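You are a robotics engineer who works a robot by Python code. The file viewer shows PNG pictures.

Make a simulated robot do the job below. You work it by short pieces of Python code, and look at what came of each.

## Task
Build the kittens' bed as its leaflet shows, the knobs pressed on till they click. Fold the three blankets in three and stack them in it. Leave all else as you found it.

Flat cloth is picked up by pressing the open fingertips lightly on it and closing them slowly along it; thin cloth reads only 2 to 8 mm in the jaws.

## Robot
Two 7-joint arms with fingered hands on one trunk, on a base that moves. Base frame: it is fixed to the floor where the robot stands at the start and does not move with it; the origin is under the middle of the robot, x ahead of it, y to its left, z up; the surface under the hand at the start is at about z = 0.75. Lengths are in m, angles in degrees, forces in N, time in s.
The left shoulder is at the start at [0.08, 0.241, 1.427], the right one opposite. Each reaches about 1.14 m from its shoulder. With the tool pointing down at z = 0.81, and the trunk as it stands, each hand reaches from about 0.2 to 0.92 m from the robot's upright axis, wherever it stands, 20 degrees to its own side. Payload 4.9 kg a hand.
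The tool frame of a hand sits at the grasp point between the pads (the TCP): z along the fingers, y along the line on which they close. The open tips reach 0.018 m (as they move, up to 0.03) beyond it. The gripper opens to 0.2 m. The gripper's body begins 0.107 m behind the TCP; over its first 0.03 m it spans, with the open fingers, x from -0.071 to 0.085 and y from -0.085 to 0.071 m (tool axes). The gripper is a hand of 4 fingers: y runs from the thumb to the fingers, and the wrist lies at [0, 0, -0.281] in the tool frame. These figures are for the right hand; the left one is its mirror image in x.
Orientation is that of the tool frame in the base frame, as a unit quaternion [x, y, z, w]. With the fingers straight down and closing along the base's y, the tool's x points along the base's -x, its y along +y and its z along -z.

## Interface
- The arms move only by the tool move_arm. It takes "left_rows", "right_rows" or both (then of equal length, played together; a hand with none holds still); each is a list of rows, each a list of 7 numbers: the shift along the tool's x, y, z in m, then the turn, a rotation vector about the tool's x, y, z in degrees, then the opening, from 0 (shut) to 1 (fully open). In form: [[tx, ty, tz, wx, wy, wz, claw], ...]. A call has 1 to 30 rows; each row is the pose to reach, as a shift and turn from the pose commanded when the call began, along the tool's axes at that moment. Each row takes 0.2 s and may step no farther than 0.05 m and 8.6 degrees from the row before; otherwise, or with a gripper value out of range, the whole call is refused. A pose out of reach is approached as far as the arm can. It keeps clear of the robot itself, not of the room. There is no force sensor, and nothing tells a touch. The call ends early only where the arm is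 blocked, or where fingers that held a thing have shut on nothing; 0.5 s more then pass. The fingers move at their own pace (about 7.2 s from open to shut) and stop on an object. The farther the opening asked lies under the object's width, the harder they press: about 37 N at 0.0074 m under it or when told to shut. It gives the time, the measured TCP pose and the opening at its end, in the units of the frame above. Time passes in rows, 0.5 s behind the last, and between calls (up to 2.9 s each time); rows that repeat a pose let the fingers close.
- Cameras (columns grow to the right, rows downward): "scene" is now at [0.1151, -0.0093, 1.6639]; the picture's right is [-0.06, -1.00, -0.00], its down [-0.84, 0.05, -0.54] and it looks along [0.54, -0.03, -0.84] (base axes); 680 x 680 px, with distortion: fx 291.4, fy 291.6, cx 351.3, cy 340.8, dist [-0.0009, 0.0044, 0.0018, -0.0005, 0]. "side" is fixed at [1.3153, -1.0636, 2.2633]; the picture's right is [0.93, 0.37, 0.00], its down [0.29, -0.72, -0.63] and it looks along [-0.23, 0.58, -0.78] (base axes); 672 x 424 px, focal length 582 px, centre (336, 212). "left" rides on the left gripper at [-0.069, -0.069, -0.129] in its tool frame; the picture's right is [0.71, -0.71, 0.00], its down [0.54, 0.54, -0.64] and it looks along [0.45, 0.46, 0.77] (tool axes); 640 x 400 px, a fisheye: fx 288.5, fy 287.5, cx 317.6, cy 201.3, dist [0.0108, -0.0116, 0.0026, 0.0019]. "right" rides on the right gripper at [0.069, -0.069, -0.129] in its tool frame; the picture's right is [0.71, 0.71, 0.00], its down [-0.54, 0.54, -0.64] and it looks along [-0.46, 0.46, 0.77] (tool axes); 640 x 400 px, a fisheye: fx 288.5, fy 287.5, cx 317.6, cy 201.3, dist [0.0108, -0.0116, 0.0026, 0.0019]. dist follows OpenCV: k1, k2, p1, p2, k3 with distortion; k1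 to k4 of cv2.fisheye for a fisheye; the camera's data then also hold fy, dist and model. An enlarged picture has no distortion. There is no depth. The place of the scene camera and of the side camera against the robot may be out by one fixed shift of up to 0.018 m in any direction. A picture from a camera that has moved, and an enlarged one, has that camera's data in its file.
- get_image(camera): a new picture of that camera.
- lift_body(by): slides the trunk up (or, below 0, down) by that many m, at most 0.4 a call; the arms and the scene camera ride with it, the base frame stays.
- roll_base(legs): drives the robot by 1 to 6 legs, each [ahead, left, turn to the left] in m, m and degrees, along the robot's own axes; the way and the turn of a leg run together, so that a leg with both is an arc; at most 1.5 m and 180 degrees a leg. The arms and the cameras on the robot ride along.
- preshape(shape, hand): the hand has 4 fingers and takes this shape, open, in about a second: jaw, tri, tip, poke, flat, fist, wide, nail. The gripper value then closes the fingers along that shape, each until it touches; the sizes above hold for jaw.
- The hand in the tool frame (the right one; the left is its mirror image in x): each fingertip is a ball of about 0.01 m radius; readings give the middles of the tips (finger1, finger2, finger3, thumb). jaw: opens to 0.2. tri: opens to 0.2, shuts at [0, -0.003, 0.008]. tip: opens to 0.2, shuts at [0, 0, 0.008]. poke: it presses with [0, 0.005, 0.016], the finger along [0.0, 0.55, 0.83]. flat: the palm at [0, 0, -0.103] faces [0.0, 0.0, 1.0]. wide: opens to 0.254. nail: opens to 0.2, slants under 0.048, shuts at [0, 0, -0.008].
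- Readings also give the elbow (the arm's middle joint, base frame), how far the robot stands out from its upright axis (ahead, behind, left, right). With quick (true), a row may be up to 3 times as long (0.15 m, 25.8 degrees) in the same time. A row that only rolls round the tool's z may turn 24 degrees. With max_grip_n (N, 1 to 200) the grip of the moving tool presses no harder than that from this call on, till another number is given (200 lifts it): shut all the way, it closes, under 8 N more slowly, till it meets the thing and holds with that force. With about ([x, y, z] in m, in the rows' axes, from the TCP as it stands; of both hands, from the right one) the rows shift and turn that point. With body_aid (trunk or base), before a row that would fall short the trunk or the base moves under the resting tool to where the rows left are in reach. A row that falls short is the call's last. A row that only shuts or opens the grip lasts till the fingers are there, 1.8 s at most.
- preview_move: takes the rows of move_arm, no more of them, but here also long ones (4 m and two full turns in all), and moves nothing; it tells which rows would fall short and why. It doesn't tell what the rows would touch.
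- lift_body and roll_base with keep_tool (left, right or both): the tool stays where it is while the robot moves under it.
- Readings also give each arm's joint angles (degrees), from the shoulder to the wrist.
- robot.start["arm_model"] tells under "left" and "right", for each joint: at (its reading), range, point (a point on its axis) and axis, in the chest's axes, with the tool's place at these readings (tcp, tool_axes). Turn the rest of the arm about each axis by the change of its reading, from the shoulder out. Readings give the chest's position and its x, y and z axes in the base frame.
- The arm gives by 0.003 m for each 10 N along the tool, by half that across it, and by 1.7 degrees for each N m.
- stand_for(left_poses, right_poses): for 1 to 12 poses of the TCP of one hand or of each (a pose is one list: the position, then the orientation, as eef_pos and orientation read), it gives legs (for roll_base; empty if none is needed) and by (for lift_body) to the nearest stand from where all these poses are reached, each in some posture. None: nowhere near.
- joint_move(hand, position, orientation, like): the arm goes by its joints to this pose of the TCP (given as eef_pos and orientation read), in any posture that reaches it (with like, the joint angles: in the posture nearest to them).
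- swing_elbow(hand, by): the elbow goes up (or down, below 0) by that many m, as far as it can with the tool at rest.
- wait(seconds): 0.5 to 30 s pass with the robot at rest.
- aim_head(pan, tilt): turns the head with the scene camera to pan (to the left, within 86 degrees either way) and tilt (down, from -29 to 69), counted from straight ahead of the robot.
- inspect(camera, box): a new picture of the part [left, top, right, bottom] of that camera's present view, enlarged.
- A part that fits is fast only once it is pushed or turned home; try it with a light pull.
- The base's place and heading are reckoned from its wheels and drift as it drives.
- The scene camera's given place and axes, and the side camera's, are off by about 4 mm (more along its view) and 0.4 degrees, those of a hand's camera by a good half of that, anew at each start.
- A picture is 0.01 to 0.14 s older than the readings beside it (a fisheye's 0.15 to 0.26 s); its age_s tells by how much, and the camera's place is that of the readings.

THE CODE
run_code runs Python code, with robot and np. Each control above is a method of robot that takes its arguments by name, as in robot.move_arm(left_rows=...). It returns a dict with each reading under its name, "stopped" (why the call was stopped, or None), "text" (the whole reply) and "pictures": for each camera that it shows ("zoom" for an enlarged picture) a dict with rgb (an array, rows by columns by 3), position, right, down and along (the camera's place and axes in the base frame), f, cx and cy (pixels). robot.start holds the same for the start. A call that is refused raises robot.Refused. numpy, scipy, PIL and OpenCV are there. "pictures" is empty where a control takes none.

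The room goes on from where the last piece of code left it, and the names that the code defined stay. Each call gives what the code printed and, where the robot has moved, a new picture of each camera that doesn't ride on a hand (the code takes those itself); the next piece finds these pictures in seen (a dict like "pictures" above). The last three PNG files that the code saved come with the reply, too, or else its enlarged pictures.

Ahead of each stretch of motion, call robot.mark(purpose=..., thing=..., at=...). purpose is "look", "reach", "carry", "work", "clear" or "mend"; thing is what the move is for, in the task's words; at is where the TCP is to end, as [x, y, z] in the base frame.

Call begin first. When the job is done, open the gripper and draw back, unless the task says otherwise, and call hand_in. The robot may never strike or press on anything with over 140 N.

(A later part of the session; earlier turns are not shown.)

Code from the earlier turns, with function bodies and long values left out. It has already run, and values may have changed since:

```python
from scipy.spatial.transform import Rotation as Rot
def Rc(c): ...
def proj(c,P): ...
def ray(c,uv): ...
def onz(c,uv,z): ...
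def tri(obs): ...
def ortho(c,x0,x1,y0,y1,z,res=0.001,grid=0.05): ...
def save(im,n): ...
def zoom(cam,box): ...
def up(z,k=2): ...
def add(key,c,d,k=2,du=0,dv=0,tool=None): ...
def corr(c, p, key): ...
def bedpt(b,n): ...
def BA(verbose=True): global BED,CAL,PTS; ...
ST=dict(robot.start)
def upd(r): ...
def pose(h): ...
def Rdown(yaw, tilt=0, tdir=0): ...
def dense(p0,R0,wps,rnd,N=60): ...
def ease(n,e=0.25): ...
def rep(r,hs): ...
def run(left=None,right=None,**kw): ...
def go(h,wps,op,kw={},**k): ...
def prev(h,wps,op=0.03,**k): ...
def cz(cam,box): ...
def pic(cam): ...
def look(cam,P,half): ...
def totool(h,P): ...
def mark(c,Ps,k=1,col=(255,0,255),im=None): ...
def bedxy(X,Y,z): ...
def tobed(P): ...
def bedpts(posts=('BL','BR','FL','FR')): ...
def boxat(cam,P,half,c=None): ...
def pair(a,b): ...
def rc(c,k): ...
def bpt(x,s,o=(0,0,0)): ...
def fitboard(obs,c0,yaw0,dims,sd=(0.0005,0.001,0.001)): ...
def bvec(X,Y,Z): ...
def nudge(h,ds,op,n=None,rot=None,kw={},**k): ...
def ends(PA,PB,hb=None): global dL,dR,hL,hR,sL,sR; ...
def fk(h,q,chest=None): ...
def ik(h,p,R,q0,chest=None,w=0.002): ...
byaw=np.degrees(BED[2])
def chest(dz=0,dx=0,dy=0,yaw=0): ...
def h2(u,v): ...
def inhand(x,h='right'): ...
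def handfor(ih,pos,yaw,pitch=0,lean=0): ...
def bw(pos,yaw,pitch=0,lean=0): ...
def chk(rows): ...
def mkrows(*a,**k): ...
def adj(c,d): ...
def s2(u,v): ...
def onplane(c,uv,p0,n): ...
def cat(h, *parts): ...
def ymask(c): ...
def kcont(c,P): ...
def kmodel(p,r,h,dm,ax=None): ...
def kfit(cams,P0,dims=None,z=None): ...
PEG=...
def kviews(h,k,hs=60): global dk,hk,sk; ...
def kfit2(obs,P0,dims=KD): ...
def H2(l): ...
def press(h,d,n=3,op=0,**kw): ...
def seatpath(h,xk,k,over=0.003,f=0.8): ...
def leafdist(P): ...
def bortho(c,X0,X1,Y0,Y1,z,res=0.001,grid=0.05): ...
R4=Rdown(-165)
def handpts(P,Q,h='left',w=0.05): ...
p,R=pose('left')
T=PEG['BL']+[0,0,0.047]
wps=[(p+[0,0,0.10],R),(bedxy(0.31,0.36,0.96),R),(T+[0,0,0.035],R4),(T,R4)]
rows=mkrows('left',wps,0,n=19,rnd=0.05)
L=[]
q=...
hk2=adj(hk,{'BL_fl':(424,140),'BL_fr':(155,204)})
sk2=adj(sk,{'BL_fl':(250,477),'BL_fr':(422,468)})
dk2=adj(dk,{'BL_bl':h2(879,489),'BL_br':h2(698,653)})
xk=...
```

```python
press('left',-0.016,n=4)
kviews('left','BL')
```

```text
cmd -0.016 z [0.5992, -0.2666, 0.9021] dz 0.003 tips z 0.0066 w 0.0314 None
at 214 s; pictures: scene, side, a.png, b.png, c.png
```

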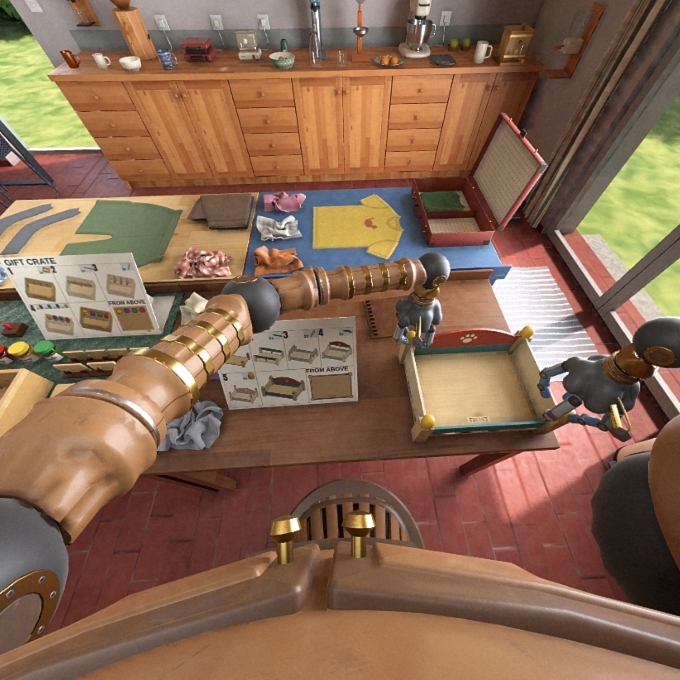

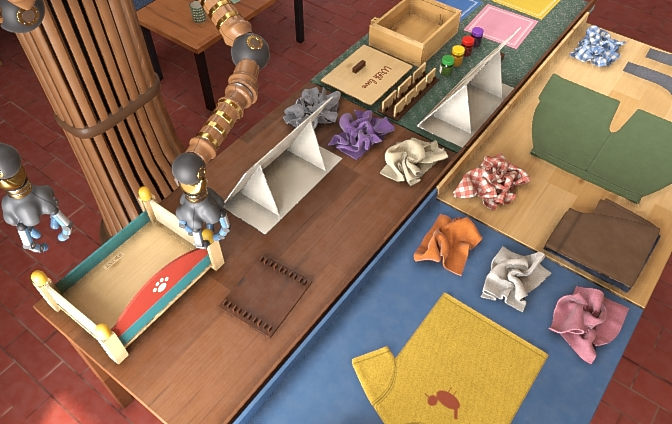

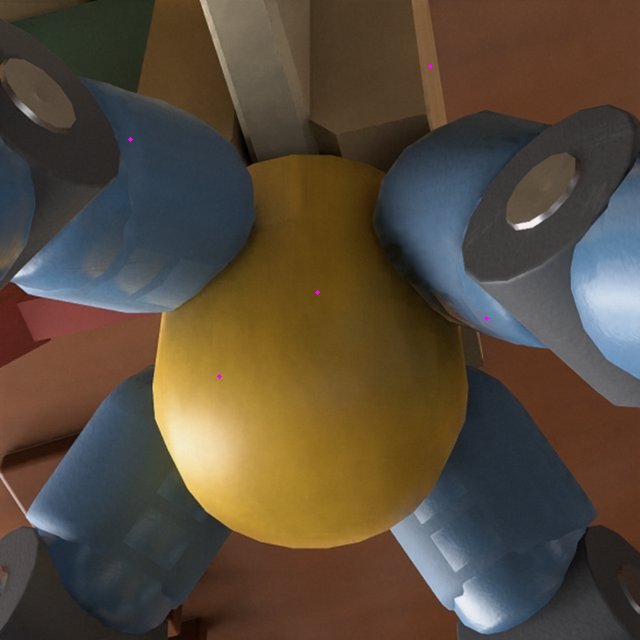

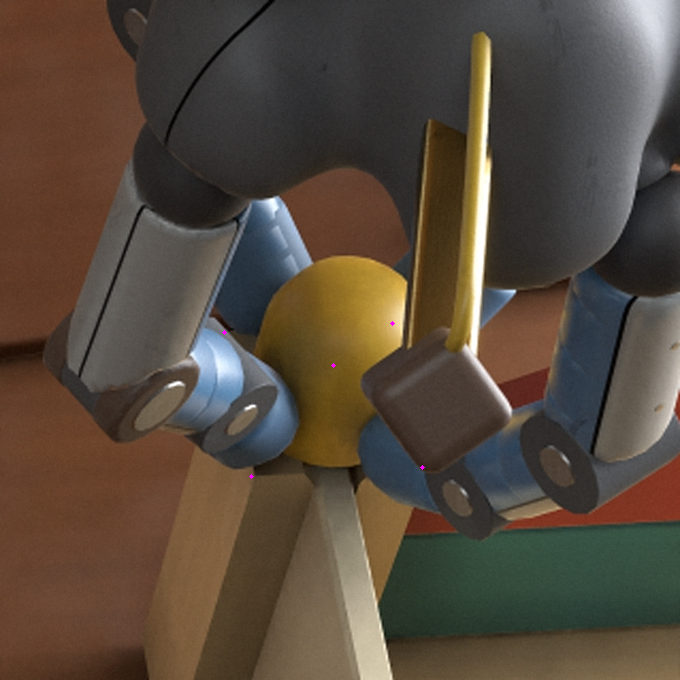

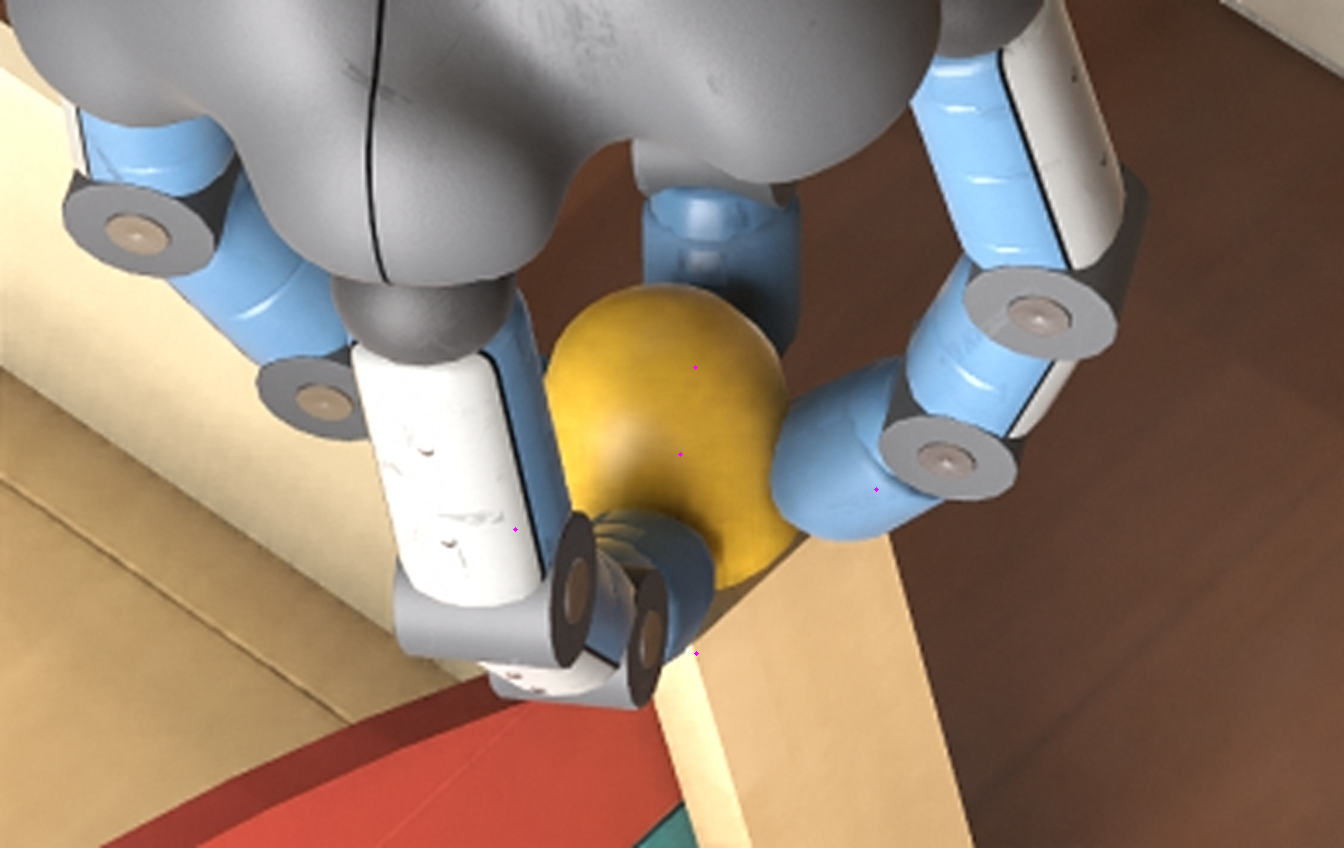

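```python
robot.mark(purpose='clear',thing='fourth knob',at=[float(PEG['BL'][0]),float(PEG['BL'][1]),0.99])
r=run(left=[[0,0,0.0015,0,0,0,0],[0,0,0.003,0,0,0,0]]+[[0,0,0.003,0,0,0,0.25]])
p,R=pose('left')
go('left',[(p+[0,0,0.09],R)],0.05,n=5)
d=look('side',[bedxy(0,0,0.85)],135); save(up(d,2),'a.png')
s=look('scene',[bedxy(0,0,0.85)],95); save(up(s,2),'b.png')
```

```text
t 216.1 stopped None
left [ 0.5992 -0.2667  0.9021] yaw -164.94 z [-0.001  0.004 -1.   ] w 0.0498 J [-6.1, 63.2, -86.5, 69.6, 63.6, -83.9, 16.8] el [0.571, 0.146, 1.248]
t 217.5 stopped None
left [ 0.5996 -0.267   0.9926] yaw -164.94 z [-0.001  0.004 -1.   ] w 0.0496 J [-4.4, 68.3, -83.5, 76.4, 67.3, -90.9, 19.8] el [0.592, 0.152, 1.286]
at 217 s; pictures: scene, side, a.png, b.png
```

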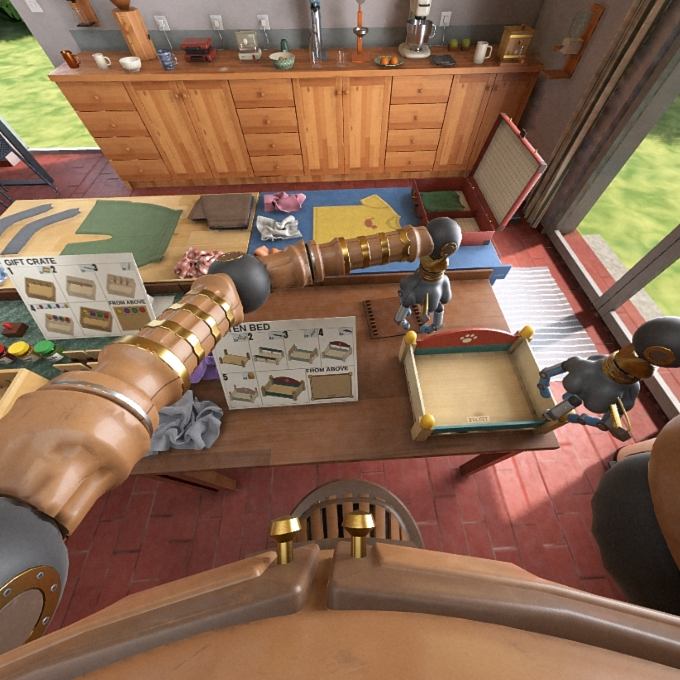

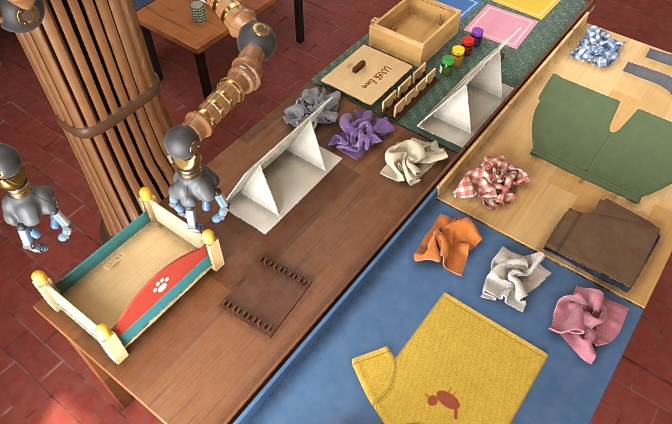

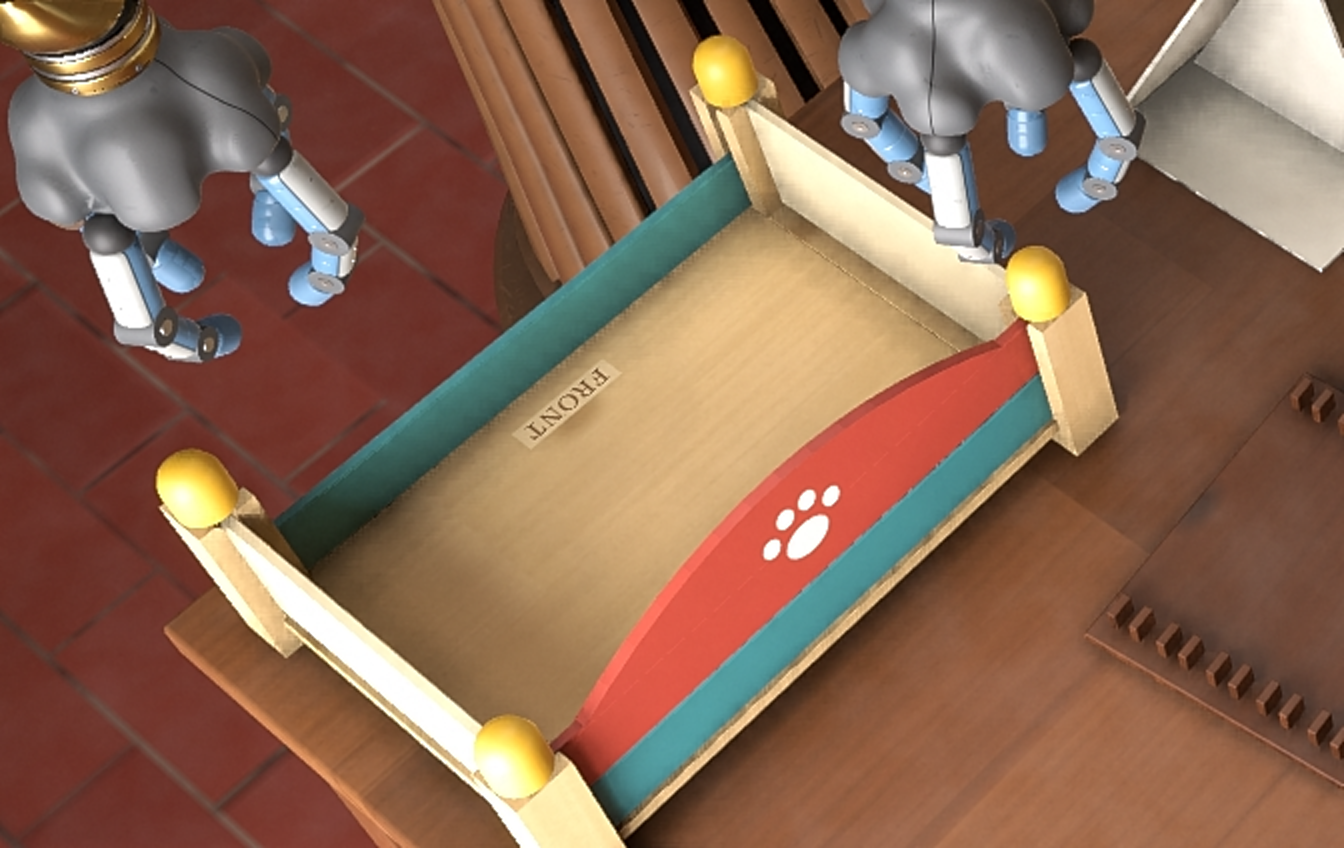

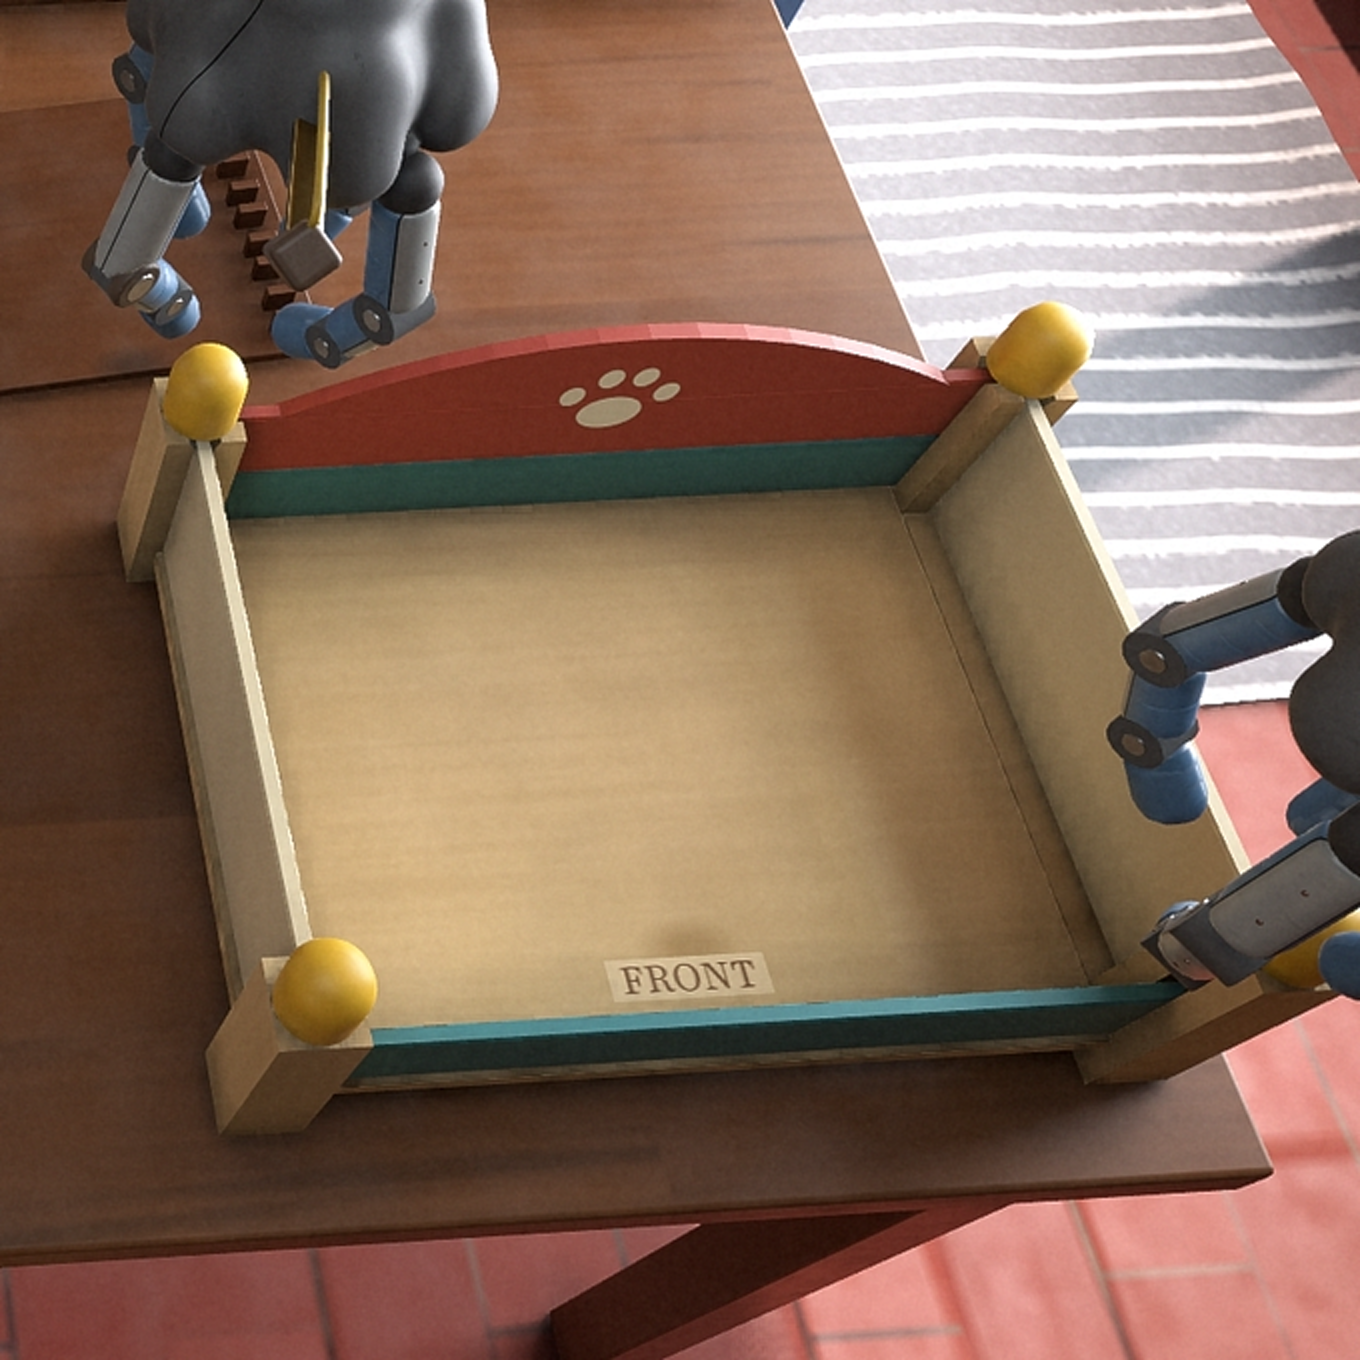

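```python
for i,(n,X) in enumerate([('gray',-0.07),('purple',0.14),('cream',0.375)]):
    d=look('side',[bedxy(X,0.93,0.77)],56); save(up(d,2),'abc'[i]+'.png'); globals()['d_'+n]=d
```

```text
at 217 s; pictures: a.png, b.png, c.png
```

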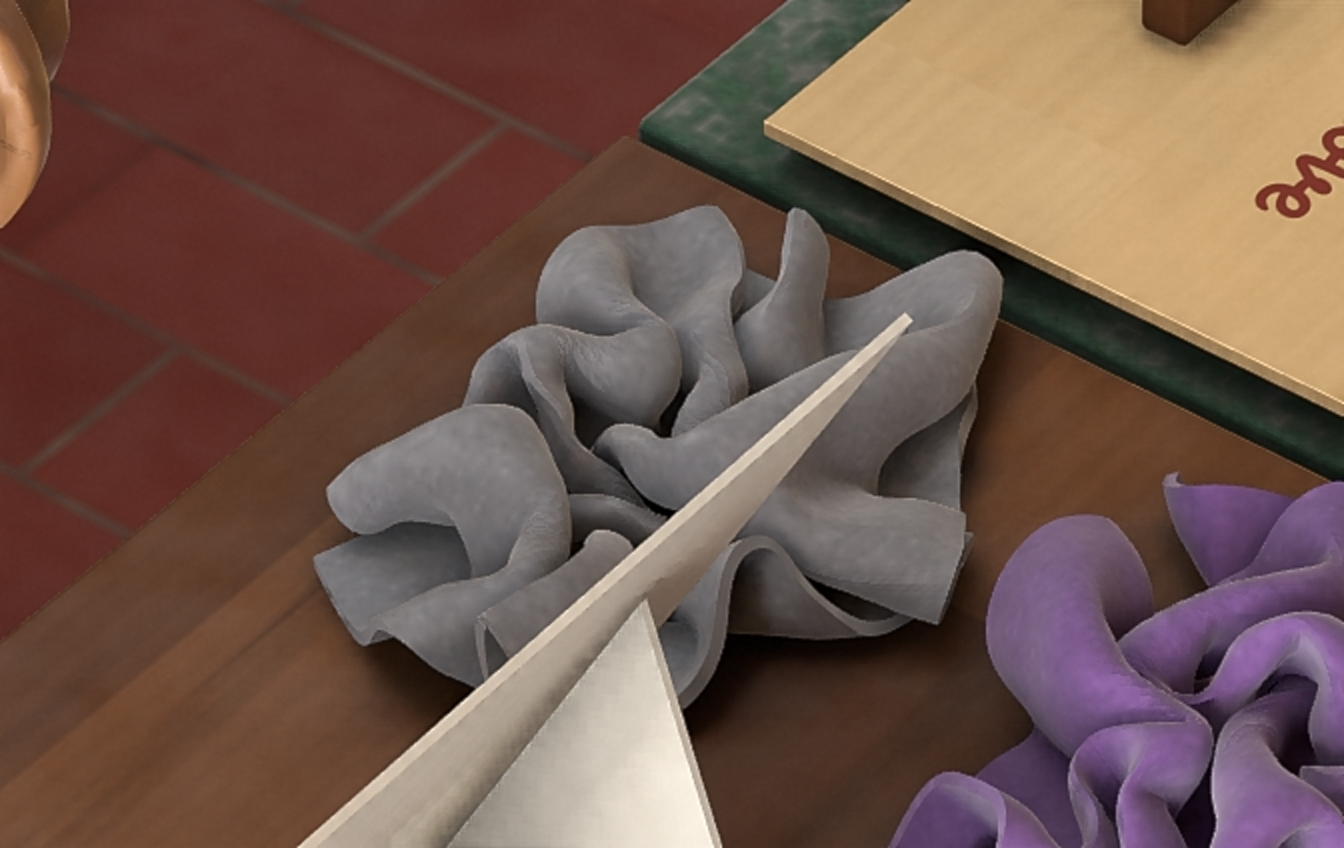

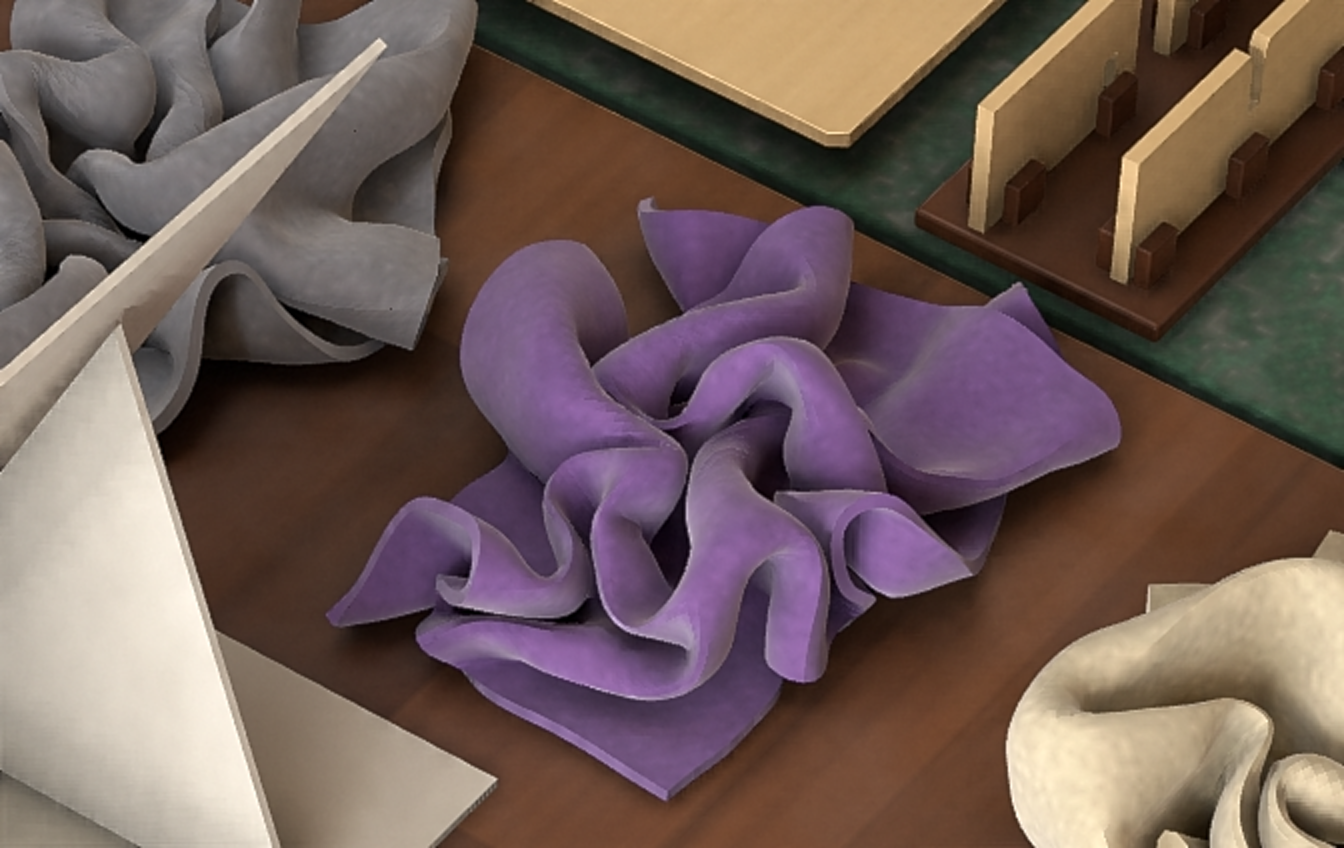

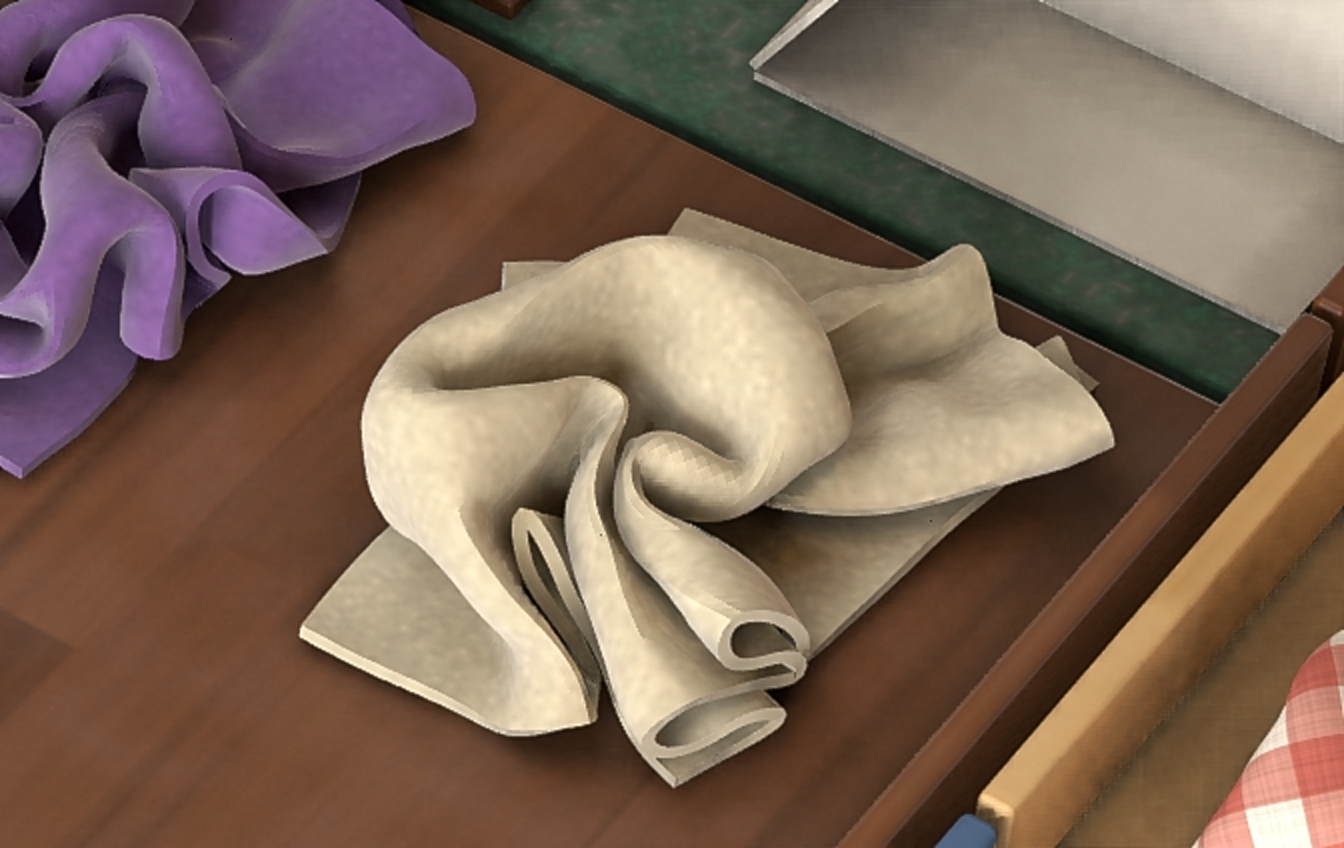

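```python
s=look('scene',[bedxy(-0.07,0.93,0.77)],56); save(up(s,2),'a.png'); s_gray=s
print(ST['trunk travel left (down, up)'],ST['stands out'])
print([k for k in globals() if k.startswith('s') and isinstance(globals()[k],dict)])
```

```text
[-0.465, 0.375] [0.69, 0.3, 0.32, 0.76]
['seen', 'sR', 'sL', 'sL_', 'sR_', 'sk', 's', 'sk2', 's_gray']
at 217 s; pictures: a.png
```

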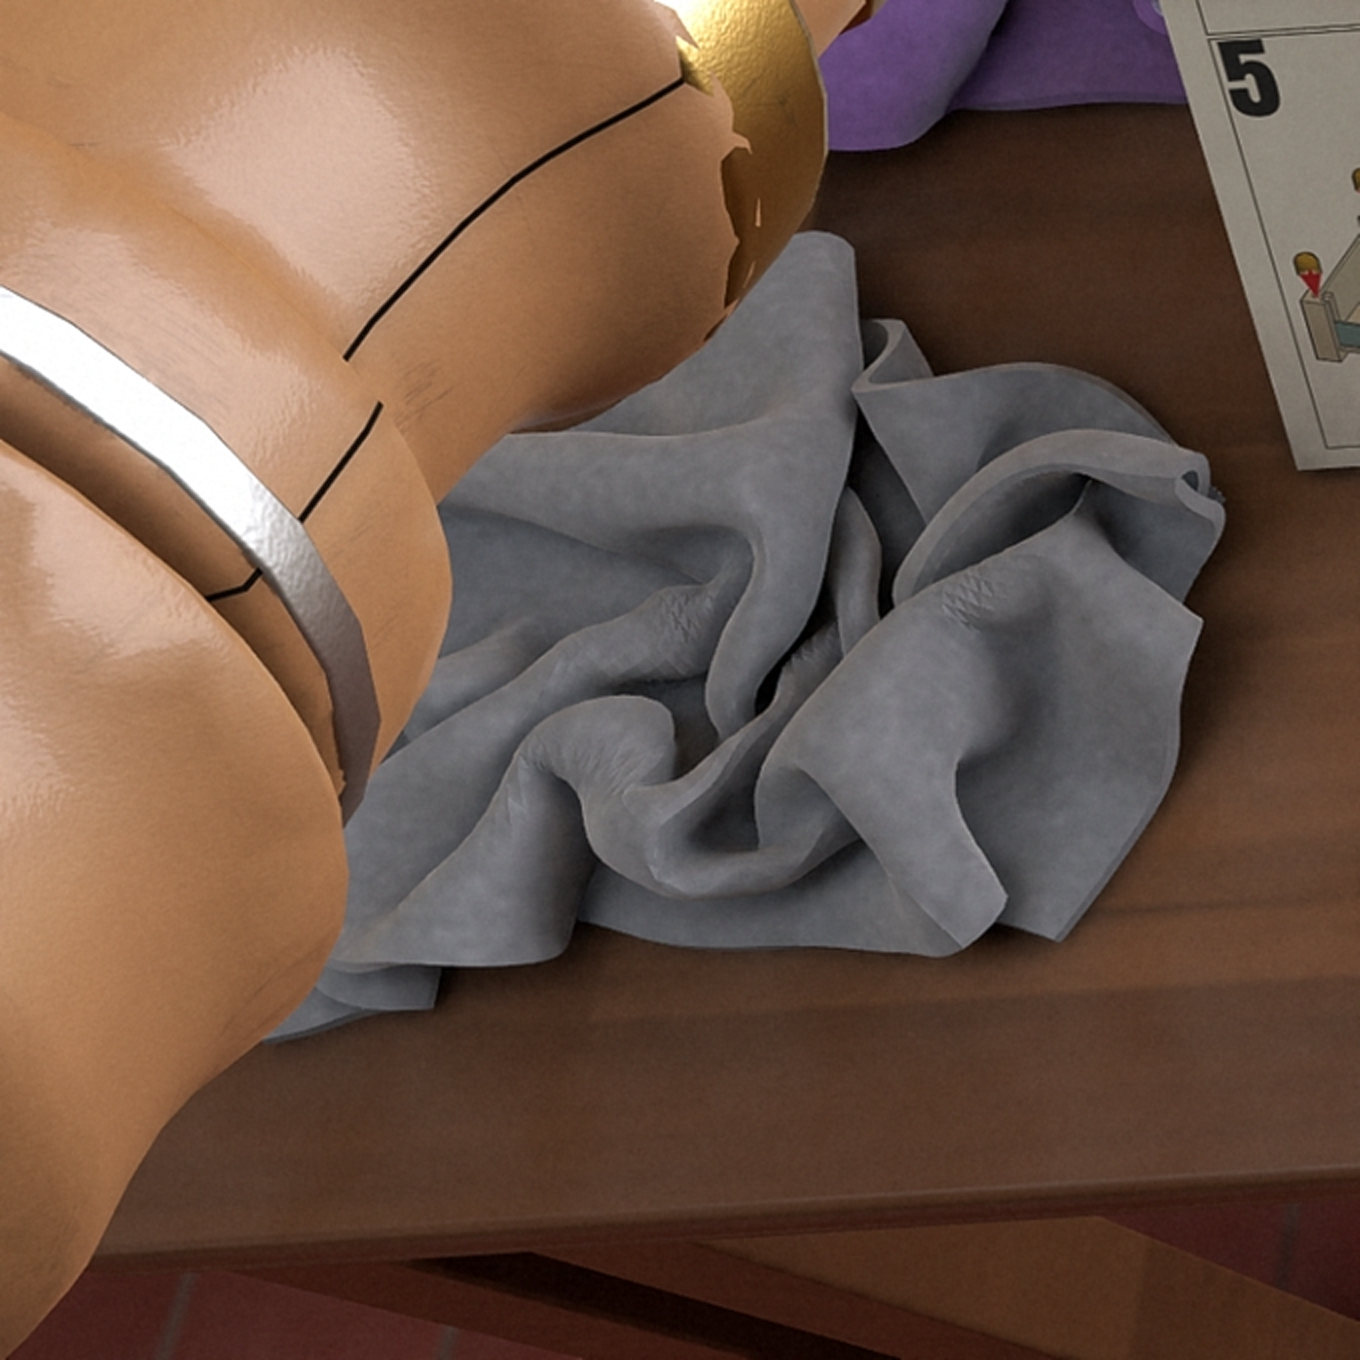

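```python
s=pic('scene')
save(bortho(s,-0.7,0.2,-0.4,1.5,0.0,res=0.0015,grid=0.1),'a.png')
z=cz('scene',[100,400,440,600]); save(up(z,2),'b.png')
print(tobed(onz(s_gray,h2(1060,940),0.748)),tobed(onz(s_gray,h2(435,1005),0.748)))
```

```text
[[-0.13476156  0.82942724  0.748     ]] [[-0.14102228  0.98131702  0.748     ]]
at 217 s; pictures: a.png, b.png
```

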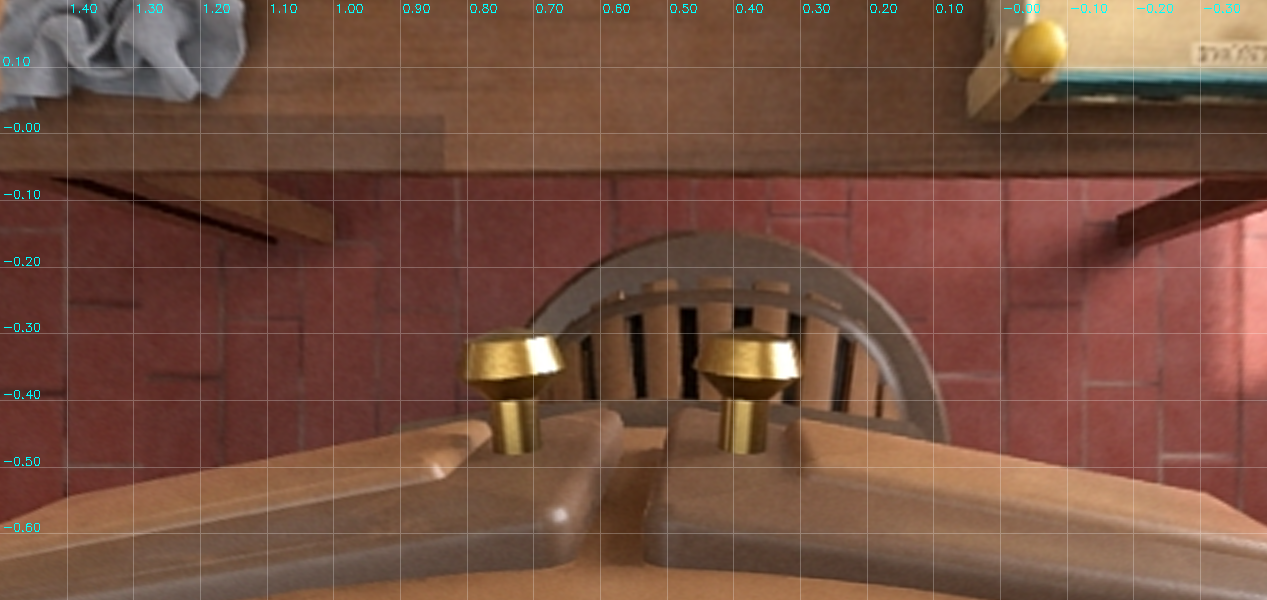

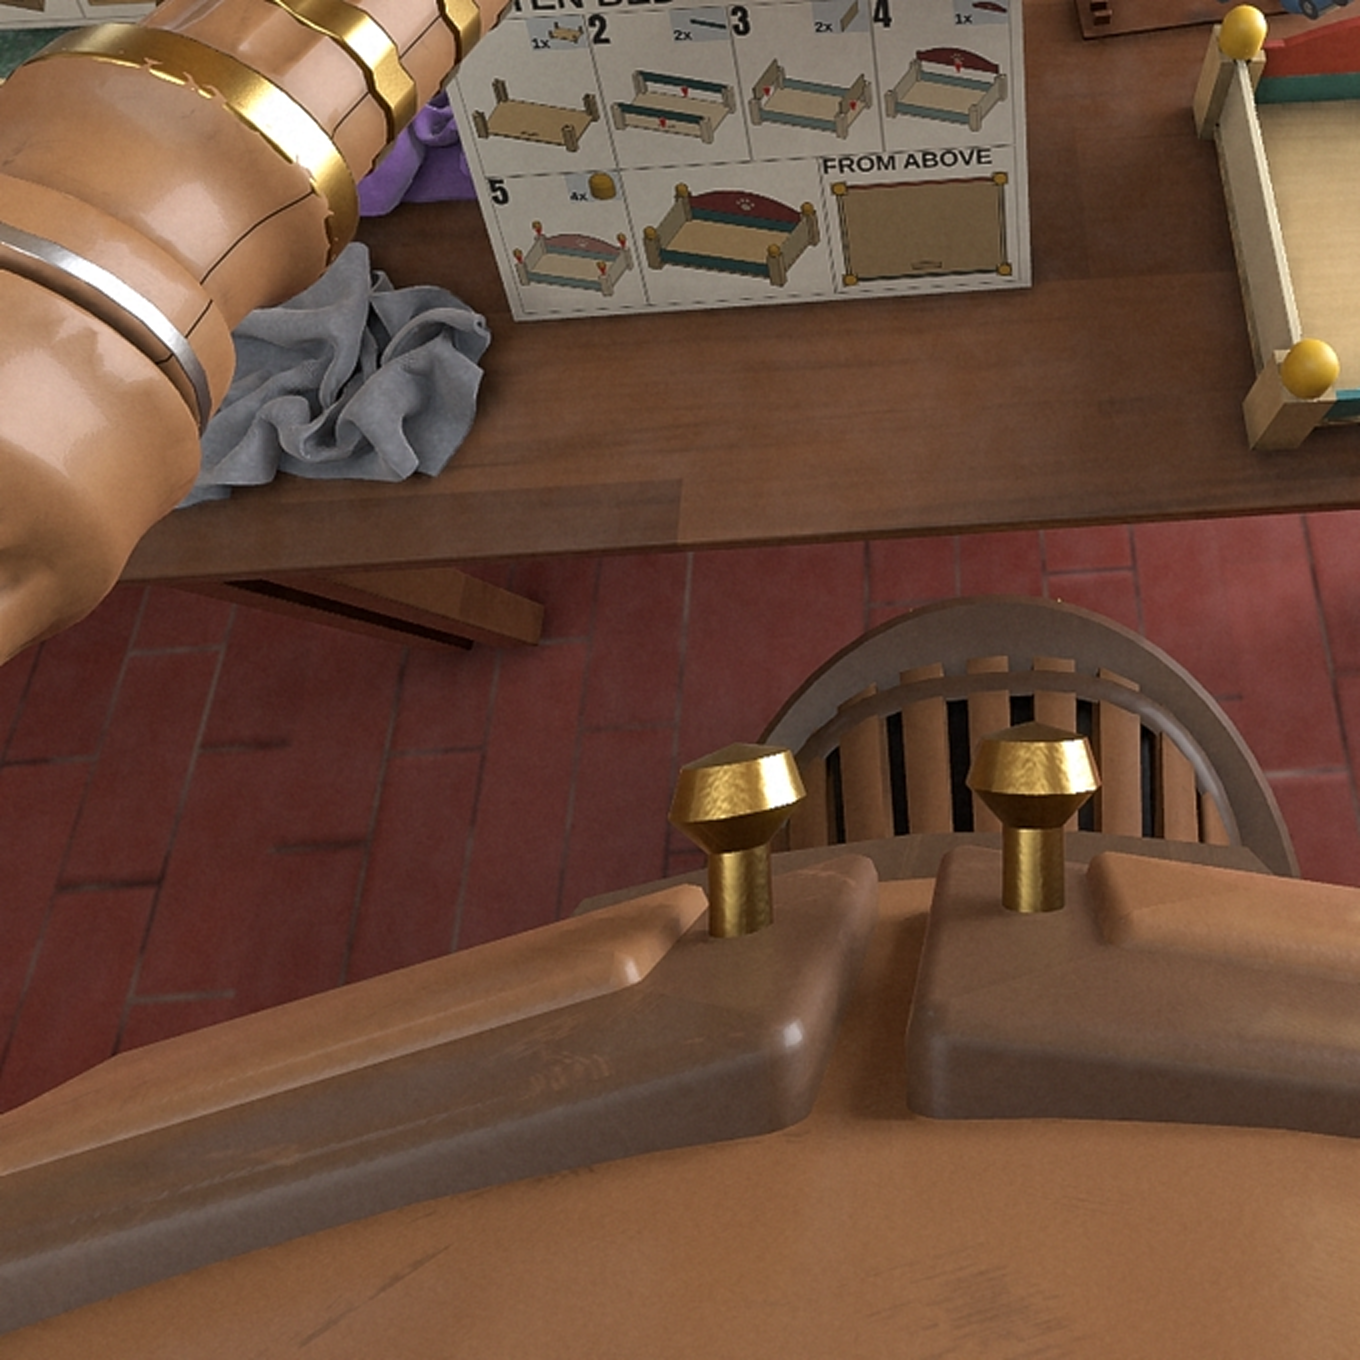

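```python
for uv in [(300,630),(390,527),(480,722),(505,650),(450,590),(675,782),(685,210),(1060,340),(1095,385),(502,262)]:
    print(uv,tobed(onz(d_cream,h2(*uv),0.749)).round(3))
im=bortho(d_cream,0.22,0.52,0.72,1.1,0.749,res=0.0004); save(im,'a.png')
im=bortho(d_purple,0.0,0.3,0.72,1.1,0.749,res=0.0004); save(im,'b.png')
```

```text
(300, 630) [[0.323 0.813 0.749]]
(390, 527) [[0.321 0.863 0.749]]
(480, 722) [[0.385 0.814 0.749]]
(505, 650) [[0.375 0.842 0.749]]
(450, 590) [[0.349 0.853 0.749]]
(675, 782) [[0.443 0.829 0.749]]
(685, 210) [[0.318 1.031 0.749]]
(1060, 340) [[0.44  1.051 0.749]]
(1095, 385) [[0.458 1.041 0.749]]
(502, 262) [[0.285 0.977 0.749]]
at 217 s; pictures: a.png, b.png
```

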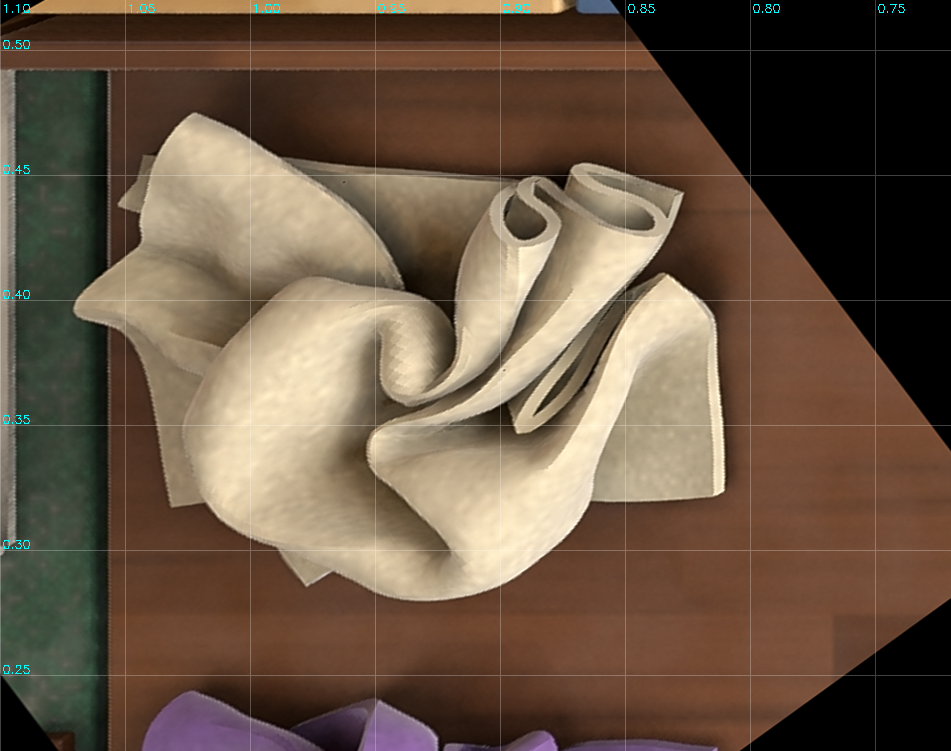

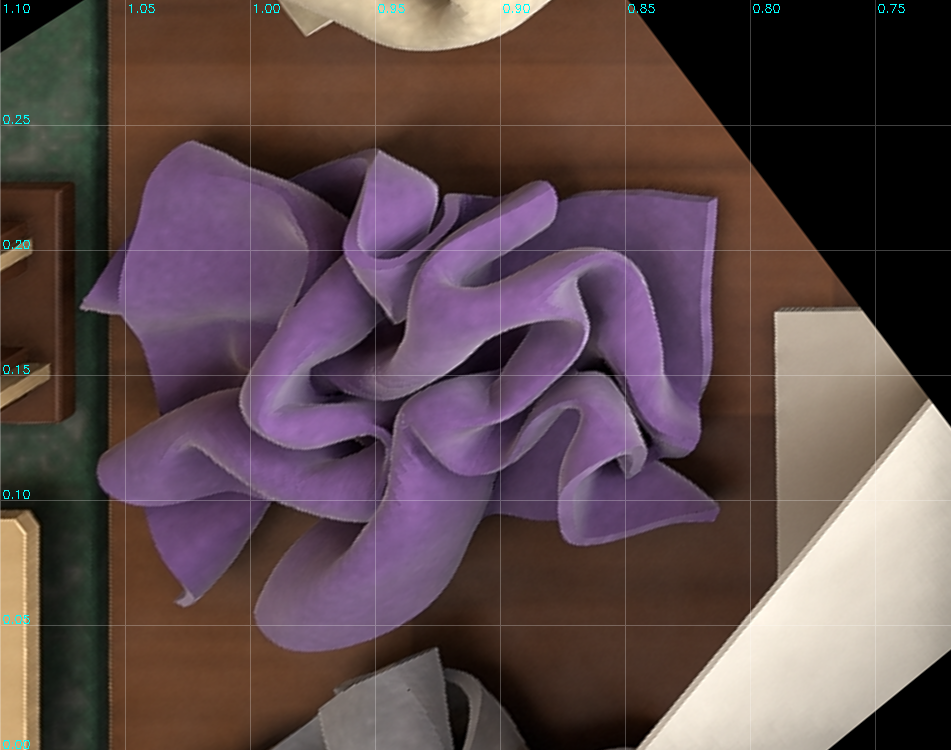

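```python
RC=Rdown(byaw-45)
C1=bedxy(0.342,0.83,0.764)
q=ST['left_joint angles']
for dz in [0,-0.05,-0.1]:
  for z in [0.84,0.764]:
    P=C1.copy();P[2]=z
    qq,e=ik('left',P,RC,[35,55,-85,30,60,-65,70],chest(dz)); pts=fk('left',qq,chest(dz))[2]
    print(dz,z,qq,e,tobed(pts[3]).round(2),leafdist(np.linspace(pts[3],pts[5],20)).min().round(3))
prev('left',[(bedxy(0.31,0.40,1.03),Rdown(byaw-120)),(bedxy(0.335,0.78,0.99),RC),(C1+[0,0,0.08],RC),(C1,RC)],0.04,n=28)
```

```text
0 0.84 [ 37.  62. -84.  47.  65. -75.  57.] 0.0 [[-0.05  0.87  1.24]] 0.171
0 0.764 [ 28.  59. -81.  28.  67. -67.  48.] 0.0 [[-0.03  0.81  1.22]] 0.121
-0.05 0.84 [ 40.  65. -84.  54.  66. -80.  60.] 0.0 [[-0.06  0.89  1.21]] 0.167
-0.05 0.764 [ 35.  61. -84.  42.  65. -73.  54.] 0.0 [[-0.05  0.86  1.18]] 0.112
-0.1 0.84 [ 42.  67. -83.  60.  67. -84.  62.] 0.0 [[-0.06  0.91  1.18]] 0.153
-0.1 0.764 [ 39.  63. -84.  51.  65. -78.  58.] 0.0 [[-0.06  0.88  1.15]] 0.104
every row is in reach
left fingertips at the last pose, as now bent (base frame): [[0.983, 0.267, 0.755], [0.997, 0.314, 0.755], [0.949, 0.327, 0.755], [0.936, 0.279, 0.755]]
at 217 s; pictures: scene, side
```

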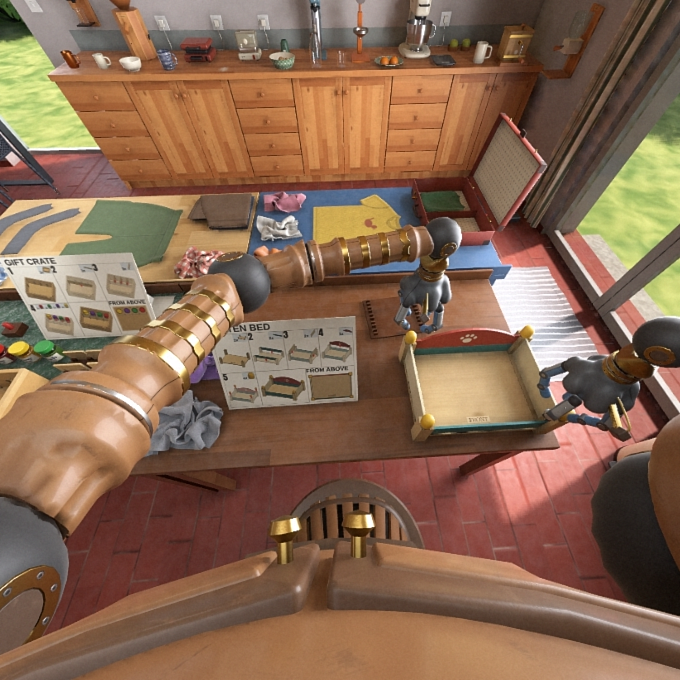

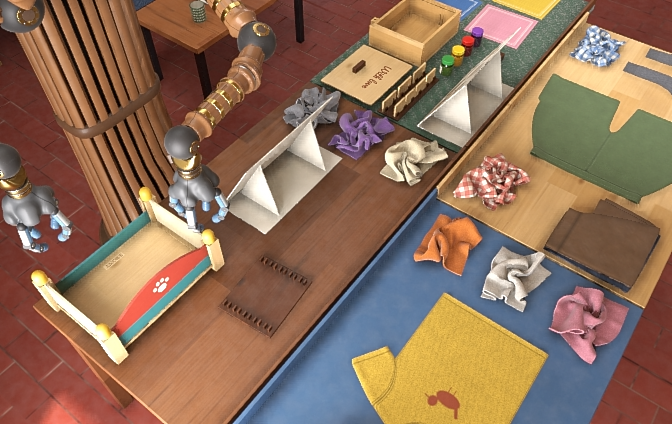

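```python
def clear_chk(h,rows,w=0.04):
    p,R=pose(h);q=ST[h+'_joint angles'];L=[]
    for r_ in rows:
        P=p+R.apply(r_[:3]);Q=R*Rot.from_rotvec(r_[3:6],degrees=True);q,e=ik(h,P,Q,q);pts=fk(h,q)[2]
        L.append((leafdist(handpts(P,Q,h,w)).min(),leafdist(np.linspace(pts[3],pts[5],20)).min(),e))
    L=np.array(L);print('leaf: hand',L[:,0].min().round(3),'forearm',L[:,1].min().round(3),'ik',L[:,2].max(),q);return L[:,0].min(),L[:,1].min()
wps=[(bedxy(0.31,0.33,1.02),Rdown(byaw-125)),(bedxy(0.338,0.76,0.97),Rdown(byaw-52)),(bedxy(0.34,0.822,0.835),RC)]
rows=mkrows('left',wps,0.04,n=24,rnd=0.06);chk(rows);a,b=clear_chk('left',rows,0.05)
if a>0.035 and b>0.1:
    robot.mark(purpose='reach',thing='cream blanket',at=[float(x) for x in C1])
    r=run(left=rows)
    c=pic('left'); save(up(c,2),'a.png'); hc=boxat('left',[bedxy(0.35,0.85,0.76)],110); save(up(hc,2),'b.png')
```

```text
step 0.045 7.5
leaf: hand 0.079 forearm 0.154 ik 0.0 [ 36.  58. -76.  48.  57. -79.  56.]
t 223.1 stopped None
left [0.963  0.2895 0.8341] yaw -60.41 z [-0.004  0.005 -1.   ] w 0.0398 J [37.2, 58.2, -76.3, 48.9, 57.2, -78.8, 56.0] el [0.586, 0.437, 1.22]
at 223 s; pictures: scene, side, a.png, b.png
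```

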